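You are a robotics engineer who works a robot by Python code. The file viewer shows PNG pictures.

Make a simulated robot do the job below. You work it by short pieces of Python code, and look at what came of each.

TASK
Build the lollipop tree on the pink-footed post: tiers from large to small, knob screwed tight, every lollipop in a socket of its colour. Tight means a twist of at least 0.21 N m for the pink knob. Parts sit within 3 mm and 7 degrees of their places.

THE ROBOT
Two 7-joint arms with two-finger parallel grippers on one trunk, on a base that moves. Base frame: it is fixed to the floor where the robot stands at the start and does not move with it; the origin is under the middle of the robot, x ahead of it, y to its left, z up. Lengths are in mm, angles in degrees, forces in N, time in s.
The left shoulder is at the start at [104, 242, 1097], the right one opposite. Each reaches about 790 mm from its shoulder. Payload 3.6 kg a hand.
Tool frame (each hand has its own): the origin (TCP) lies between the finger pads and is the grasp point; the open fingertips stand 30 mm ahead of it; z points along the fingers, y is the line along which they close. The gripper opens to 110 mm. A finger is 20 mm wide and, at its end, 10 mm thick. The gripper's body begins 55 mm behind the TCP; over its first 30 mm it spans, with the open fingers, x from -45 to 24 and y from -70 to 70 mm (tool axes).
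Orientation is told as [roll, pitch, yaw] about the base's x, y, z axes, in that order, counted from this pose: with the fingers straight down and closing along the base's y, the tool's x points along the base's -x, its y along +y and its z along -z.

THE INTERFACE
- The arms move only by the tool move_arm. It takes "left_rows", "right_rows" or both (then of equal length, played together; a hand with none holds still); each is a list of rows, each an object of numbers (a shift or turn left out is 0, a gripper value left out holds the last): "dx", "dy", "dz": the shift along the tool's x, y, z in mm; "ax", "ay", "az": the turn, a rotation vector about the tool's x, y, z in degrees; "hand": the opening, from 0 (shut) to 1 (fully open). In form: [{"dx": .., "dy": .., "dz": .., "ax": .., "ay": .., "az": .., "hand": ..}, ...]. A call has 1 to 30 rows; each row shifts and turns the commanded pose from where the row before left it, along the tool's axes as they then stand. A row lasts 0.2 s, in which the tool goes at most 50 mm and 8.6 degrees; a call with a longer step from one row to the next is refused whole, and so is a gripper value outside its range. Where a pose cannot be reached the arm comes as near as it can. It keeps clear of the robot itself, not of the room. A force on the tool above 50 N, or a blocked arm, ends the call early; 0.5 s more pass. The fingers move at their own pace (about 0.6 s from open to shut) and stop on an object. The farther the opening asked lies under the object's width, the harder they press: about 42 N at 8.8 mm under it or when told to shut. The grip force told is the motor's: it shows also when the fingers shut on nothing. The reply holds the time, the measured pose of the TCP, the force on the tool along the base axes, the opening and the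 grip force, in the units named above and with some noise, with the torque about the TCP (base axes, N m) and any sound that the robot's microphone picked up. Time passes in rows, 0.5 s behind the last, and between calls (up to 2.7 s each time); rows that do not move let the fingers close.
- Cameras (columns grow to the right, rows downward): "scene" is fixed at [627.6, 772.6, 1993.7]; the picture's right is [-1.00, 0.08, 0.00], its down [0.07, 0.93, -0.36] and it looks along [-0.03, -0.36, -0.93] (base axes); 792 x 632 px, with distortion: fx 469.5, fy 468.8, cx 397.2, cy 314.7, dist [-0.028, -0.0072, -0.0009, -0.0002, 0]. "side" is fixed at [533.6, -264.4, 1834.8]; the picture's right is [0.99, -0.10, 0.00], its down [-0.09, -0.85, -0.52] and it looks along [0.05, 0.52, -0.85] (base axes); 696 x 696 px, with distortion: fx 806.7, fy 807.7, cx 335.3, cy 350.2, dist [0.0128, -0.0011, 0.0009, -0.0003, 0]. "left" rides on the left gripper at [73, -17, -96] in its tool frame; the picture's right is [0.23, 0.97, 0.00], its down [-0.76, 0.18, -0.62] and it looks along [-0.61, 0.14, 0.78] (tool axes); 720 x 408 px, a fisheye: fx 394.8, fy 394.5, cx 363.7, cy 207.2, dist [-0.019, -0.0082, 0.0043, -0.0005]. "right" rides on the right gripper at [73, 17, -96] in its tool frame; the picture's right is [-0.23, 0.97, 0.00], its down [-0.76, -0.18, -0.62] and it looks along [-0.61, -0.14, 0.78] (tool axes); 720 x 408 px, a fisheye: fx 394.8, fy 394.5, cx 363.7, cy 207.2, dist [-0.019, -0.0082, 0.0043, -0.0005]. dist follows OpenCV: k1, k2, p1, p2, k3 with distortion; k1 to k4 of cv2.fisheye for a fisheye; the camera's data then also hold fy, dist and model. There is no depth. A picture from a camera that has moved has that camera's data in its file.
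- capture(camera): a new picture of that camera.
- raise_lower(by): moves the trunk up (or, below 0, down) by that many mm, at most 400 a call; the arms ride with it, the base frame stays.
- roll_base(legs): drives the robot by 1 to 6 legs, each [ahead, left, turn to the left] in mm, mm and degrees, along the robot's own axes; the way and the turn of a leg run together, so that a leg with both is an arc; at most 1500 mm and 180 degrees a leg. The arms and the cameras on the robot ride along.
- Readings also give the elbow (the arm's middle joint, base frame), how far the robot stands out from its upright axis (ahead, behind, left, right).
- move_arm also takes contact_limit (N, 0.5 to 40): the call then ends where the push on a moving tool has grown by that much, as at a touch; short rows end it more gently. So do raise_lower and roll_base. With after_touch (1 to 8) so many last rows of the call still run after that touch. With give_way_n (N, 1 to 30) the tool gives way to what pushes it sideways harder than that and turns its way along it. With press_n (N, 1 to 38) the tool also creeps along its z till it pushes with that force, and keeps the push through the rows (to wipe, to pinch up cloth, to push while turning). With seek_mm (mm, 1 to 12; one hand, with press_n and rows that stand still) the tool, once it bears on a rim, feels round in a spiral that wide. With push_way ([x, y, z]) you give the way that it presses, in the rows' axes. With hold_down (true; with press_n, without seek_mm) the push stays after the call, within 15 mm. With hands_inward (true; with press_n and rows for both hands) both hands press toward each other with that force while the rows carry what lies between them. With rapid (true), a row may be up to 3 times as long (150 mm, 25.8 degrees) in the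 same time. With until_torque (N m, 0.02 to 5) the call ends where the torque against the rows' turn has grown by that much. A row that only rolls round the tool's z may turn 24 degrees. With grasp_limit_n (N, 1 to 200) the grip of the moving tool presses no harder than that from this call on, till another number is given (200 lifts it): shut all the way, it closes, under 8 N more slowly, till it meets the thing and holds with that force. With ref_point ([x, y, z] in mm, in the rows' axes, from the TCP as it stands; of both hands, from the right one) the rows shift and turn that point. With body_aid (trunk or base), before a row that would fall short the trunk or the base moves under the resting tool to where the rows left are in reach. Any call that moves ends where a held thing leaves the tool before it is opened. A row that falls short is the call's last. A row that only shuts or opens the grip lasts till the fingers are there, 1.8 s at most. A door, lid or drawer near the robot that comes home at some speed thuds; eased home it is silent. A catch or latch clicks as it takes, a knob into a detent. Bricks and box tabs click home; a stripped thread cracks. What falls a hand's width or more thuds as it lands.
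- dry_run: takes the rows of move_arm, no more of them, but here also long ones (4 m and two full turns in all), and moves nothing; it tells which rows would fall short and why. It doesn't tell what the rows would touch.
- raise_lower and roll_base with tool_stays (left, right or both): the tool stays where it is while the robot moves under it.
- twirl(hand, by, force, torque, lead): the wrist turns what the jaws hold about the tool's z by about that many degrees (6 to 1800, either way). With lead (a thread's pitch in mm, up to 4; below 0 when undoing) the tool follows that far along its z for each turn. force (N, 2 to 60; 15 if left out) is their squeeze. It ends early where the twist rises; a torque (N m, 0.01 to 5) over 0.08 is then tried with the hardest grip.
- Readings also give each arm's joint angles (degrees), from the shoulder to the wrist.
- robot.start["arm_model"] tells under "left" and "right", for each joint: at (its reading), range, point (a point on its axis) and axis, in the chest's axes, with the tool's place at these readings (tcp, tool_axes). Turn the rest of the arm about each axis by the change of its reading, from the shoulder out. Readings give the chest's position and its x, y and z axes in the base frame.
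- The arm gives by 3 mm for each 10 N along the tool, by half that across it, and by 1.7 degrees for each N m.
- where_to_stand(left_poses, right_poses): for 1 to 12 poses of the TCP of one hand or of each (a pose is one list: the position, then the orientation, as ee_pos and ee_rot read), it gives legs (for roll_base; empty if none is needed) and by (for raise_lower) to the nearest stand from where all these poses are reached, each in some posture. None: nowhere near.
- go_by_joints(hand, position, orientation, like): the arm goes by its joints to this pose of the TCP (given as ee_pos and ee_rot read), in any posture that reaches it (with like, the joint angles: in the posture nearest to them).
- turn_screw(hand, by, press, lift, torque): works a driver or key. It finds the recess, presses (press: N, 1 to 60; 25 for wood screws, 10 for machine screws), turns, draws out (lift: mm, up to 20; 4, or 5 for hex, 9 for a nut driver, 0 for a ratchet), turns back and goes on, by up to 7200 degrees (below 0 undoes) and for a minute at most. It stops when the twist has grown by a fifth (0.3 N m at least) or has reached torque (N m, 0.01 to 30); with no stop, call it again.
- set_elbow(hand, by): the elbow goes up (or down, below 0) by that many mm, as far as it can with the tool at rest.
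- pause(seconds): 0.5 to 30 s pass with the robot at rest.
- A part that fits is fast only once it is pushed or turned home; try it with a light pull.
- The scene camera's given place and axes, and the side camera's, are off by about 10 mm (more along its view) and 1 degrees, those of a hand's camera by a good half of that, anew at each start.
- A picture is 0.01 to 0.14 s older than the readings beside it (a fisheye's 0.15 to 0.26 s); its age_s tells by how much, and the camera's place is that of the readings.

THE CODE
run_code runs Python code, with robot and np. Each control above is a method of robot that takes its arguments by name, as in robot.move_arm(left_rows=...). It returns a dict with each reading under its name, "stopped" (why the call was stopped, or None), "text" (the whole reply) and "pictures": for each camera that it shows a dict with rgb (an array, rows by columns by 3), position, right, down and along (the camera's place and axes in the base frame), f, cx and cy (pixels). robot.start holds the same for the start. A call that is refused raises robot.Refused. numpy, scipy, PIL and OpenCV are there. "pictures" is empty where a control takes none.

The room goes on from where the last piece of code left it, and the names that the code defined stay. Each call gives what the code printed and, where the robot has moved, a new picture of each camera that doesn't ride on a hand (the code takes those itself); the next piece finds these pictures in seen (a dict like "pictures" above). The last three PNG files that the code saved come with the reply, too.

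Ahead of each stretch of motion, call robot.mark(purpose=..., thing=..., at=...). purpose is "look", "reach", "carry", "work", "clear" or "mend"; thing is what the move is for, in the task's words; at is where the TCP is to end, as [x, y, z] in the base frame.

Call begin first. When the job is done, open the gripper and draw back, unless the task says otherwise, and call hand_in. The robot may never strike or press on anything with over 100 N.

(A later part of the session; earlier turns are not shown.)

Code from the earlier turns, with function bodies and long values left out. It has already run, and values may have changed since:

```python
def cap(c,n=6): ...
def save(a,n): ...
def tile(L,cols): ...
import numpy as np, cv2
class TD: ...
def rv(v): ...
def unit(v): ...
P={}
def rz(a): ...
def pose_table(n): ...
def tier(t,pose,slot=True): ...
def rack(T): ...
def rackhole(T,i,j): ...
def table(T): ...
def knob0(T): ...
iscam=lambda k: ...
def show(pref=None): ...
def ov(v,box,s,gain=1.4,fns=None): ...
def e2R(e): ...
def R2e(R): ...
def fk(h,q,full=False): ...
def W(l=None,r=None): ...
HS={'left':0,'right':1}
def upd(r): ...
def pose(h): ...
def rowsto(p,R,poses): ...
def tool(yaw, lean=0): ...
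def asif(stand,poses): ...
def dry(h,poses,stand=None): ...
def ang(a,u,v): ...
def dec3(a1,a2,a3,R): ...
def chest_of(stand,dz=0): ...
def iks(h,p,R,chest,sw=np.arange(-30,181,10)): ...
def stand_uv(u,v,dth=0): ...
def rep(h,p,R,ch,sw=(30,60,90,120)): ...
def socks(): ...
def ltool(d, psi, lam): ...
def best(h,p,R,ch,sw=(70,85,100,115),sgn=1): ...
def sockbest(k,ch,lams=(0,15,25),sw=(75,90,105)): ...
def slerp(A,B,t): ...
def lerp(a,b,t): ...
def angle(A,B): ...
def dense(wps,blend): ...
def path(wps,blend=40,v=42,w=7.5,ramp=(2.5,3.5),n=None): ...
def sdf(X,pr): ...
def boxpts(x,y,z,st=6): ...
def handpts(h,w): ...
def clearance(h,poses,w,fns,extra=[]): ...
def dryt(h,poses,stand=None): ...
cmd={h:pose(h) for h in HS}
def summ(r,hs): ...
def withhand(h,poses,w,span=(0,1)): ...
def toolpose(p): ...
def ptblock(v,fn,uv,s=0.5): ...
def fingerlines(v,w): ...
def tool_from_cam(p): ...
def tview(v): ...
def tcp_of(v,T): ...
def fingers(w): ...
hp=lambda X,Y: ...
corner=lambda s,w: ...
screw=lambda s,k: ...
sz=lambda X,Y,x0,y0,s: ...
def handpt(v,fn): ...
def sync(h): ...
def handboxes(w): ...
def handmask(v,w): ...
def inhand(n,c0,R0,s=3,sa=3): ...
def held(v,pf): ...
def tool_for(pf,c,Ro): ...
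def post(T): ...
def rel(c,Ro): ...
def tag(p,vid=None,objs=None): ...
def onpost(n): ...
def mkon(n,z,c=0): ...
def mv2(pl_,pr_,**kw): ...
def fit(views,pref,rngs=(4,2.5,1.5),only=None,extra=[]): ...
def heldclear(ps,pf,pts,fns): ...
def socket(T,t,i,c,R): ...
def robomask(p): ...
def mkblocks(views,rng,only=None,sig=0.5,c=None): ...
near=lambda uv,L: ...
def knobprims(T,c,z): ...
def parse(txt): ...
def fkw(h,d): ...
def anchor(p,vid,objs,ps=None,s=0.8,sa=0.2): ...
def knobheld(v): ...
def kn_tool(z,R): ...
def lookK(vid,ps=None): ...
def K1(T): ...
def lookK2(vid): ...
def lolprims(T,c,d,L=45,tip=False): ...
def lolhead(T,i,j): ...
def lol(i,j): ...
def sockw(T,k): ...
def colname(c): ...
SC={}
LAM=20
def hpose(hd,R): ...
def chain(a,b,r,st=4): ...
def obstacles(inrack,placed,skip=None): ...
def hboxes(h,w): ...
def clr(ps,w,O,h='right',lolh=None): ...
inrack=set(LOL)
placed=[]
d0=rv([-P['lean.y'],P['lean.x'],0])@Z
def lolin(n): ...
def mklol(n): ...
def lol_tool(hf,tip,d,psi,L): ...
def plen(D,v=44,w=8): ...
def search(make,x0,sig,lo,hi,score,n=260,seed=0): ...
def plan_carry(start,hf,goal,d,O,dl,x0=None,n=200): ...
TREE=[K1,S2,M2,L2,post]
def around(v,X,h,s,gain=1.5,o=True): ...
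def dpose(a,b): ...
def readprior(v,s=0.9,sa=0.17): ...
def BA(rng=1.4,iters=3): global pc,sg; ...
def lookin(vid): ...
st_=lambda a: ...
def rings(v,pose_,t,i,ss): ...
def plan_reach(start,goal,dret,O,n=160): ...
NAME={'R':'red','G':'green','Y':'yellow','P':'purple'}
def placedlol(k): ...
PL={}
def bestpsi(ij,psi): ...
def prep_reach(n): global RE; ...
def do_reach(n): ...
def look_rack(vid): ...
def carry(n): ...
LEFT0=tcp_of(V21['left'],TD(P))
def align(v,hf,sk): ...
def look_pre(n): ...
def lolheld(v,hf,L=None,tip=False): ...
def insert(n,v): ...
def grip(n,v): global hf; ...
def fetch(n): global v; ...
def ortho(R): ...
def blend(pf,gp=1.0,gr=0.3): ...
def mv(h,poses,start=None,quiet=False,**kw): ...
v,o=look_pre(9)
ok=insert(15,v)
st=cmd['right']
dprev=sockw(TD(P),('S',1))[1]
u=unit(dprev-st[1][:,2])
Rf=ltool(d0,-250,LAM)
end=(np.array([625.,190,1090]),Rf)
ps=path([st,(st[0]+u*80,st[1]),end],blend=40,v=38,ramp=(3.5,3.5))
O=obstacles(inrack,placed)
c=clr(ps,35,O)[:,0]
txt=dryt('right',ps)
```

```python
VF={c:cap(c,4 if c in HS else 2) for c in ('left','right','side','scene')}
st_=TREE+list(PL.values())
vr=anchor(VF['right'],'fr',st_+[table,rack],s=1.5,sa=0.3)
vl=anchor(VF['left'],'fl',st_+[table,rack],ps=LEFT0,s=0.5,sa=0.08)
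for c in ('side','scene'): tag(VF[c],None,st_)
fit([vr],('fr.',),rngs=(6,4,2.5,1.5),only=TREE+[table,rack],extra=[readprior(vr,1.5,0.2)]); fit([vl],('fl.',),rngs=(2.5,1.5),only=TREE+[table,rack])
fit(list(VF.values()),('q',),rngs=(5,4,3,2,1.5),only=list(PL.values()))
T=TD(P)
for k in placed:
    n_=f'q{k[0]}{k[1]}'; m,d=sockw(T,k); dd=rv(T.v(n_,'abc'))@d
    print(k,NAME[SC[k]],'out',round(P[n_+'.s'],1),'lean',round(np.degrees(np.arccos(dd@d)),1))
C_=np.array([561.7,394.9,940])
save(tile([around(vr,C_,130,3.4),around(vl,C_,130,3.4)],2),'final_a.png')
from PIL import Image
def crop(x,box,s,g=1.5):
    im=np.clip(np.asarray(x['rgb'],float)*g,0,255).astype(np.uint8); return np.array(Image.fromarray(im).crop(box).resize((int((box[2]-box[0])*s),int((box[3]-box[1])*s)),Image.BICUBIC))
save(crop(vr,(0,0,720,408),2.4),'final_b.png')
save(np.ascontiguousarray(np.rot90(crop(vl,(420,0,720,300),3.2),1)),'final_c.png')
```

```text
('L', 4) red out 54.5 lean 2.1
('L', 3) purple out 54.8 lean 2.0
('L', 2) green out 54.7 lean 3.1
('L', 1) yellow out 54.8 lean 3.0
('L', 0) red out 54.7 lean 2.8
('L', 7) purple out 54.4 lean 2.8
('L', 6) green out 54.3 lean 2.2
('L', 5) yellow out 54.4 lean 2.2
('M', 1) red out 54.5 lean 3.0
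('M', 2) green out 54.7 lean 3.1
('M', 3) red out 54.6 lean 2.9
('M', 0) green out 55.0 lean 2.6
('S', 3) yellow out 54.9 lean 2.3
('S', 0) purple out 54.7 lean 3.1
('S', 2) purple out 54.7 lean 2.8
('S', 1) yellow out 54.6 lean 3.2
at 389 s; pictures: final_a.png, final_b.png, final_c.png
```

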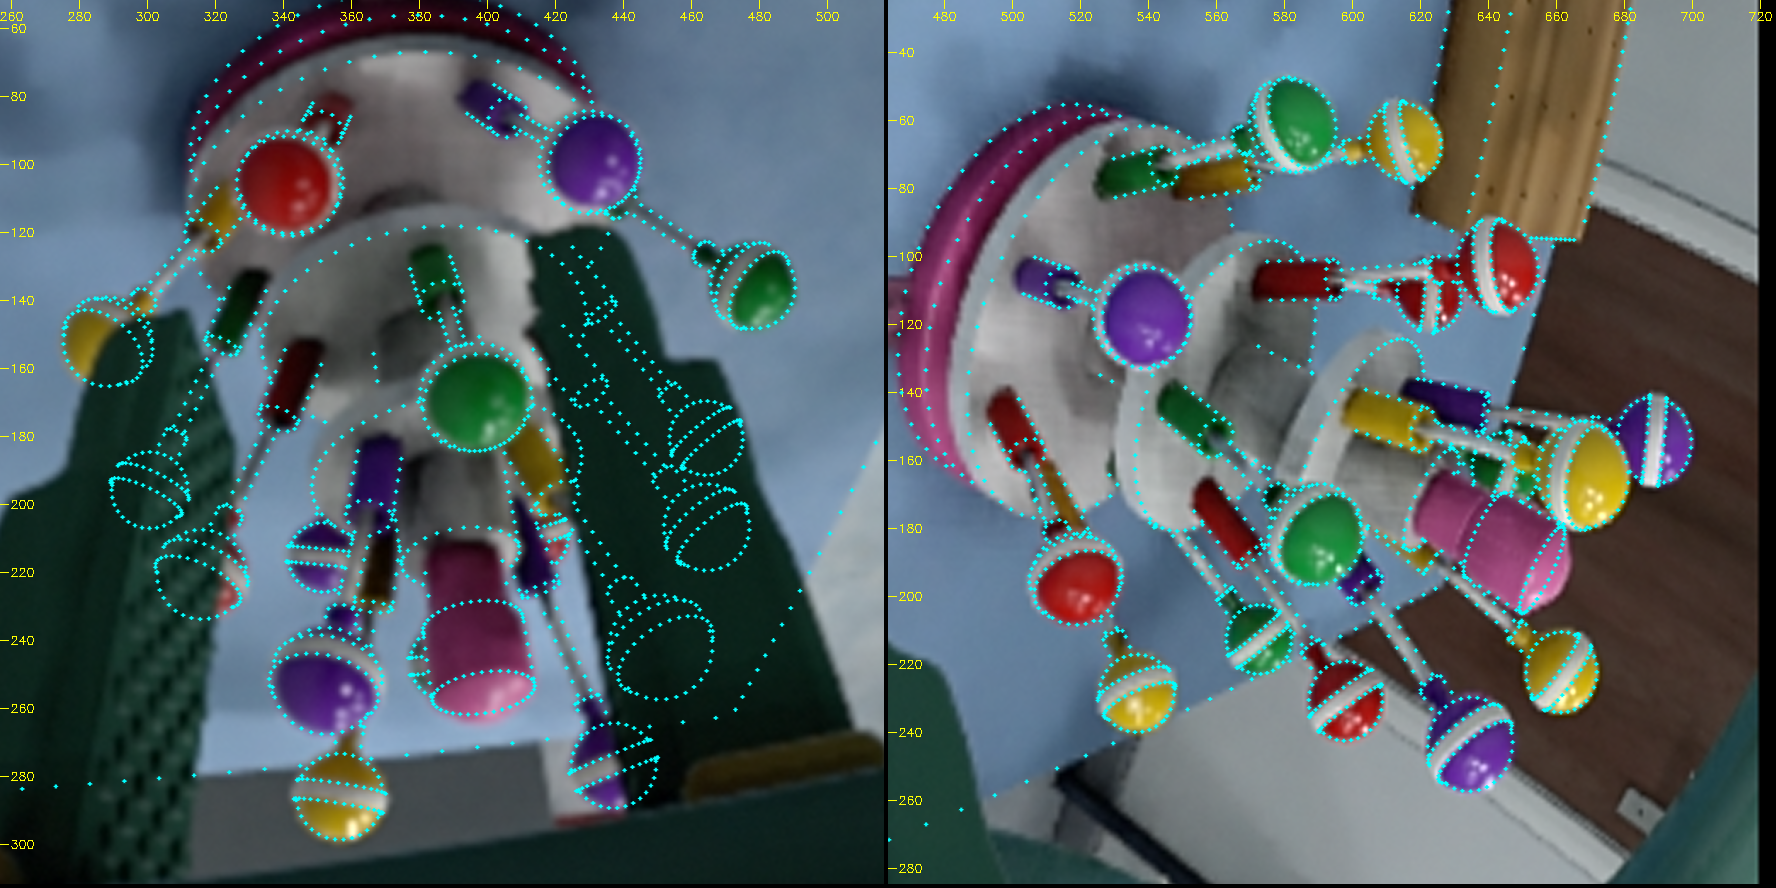

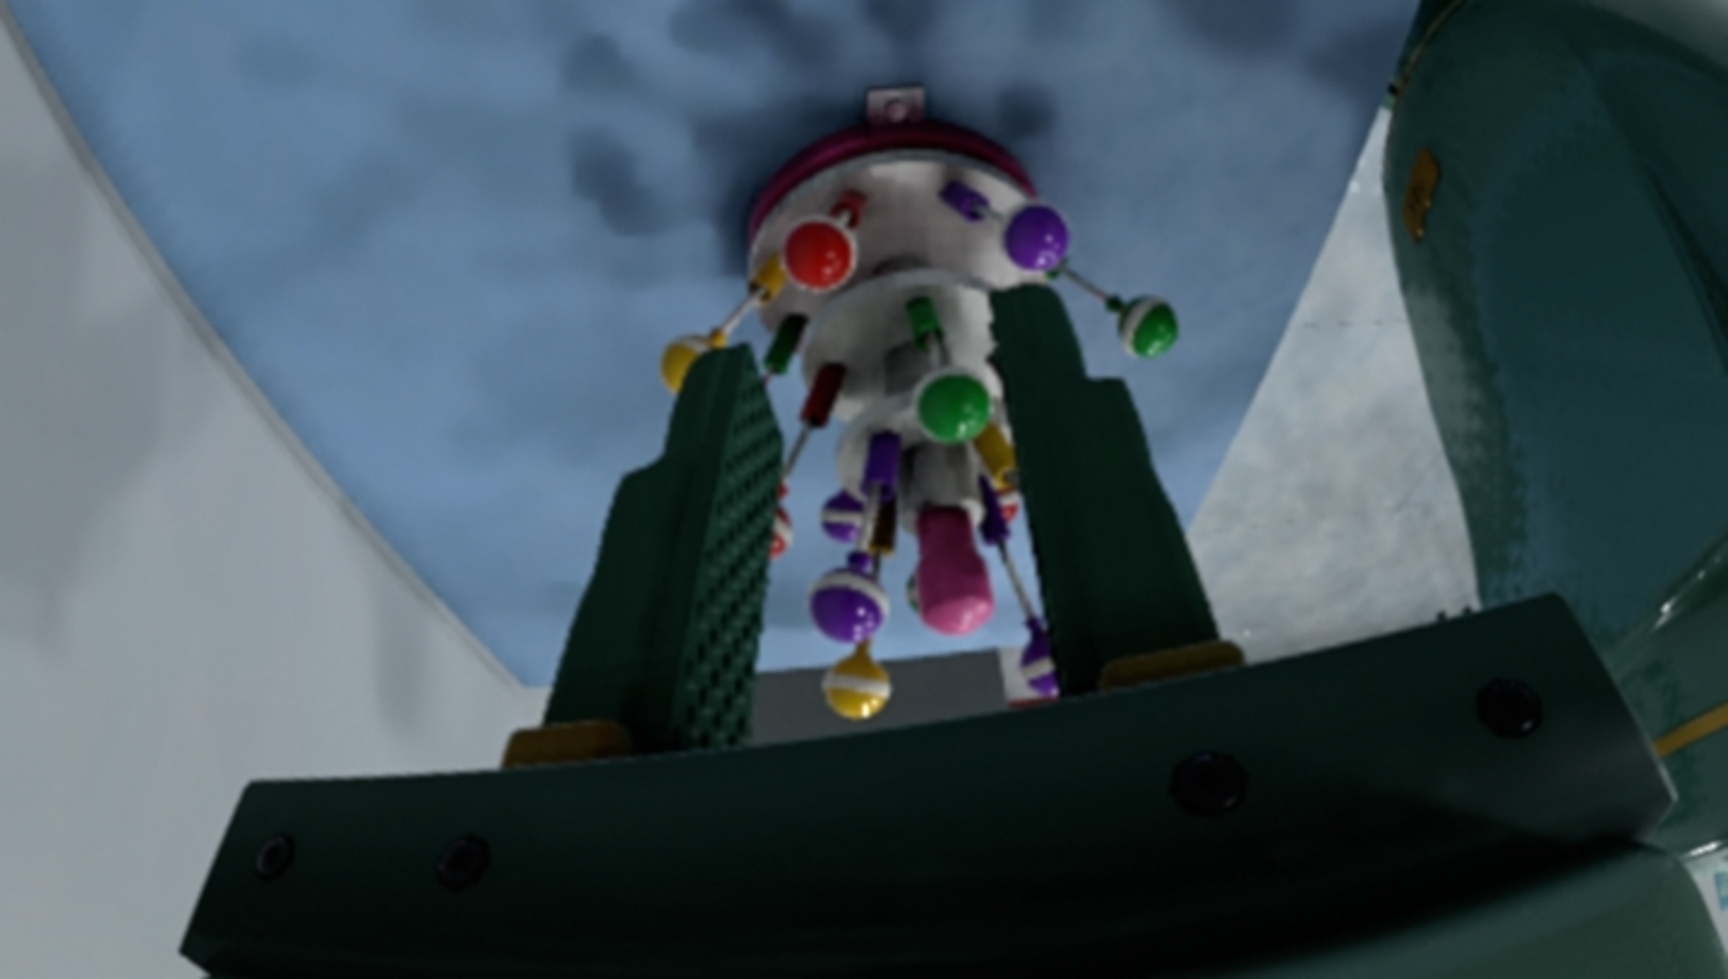

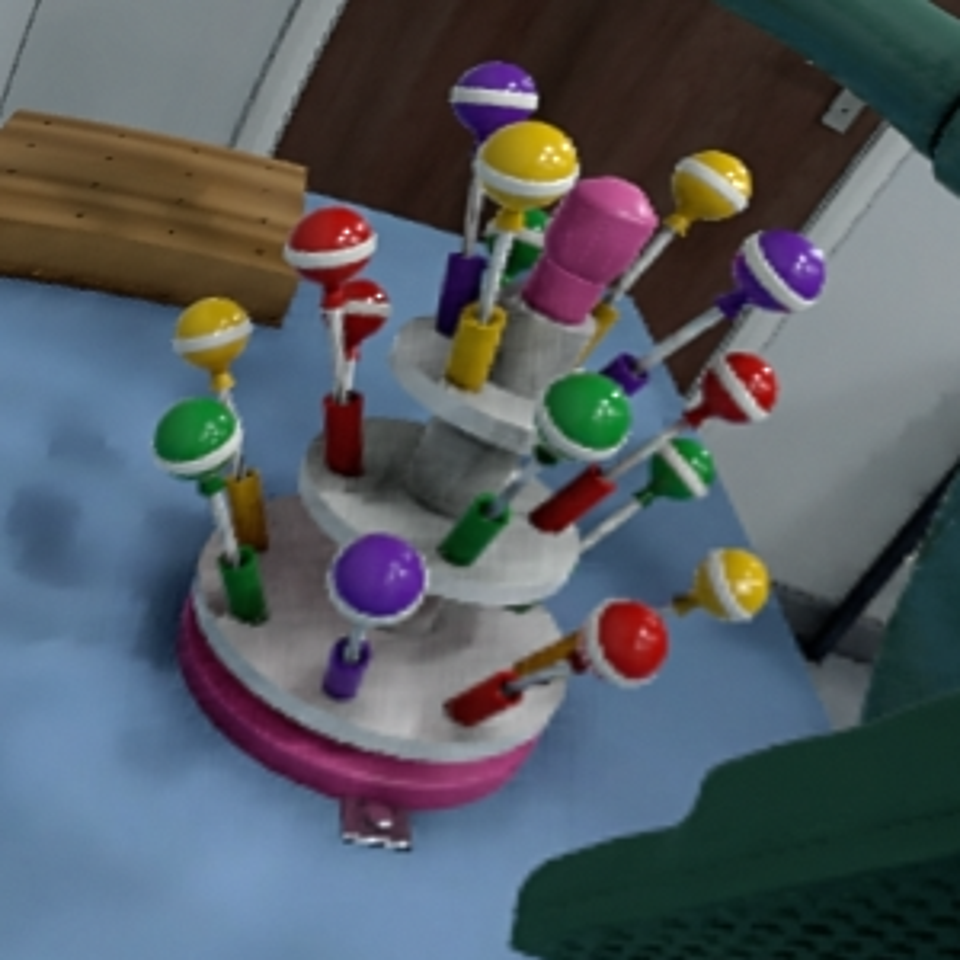

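Request:
hand_in()

```text
Handed in.
```

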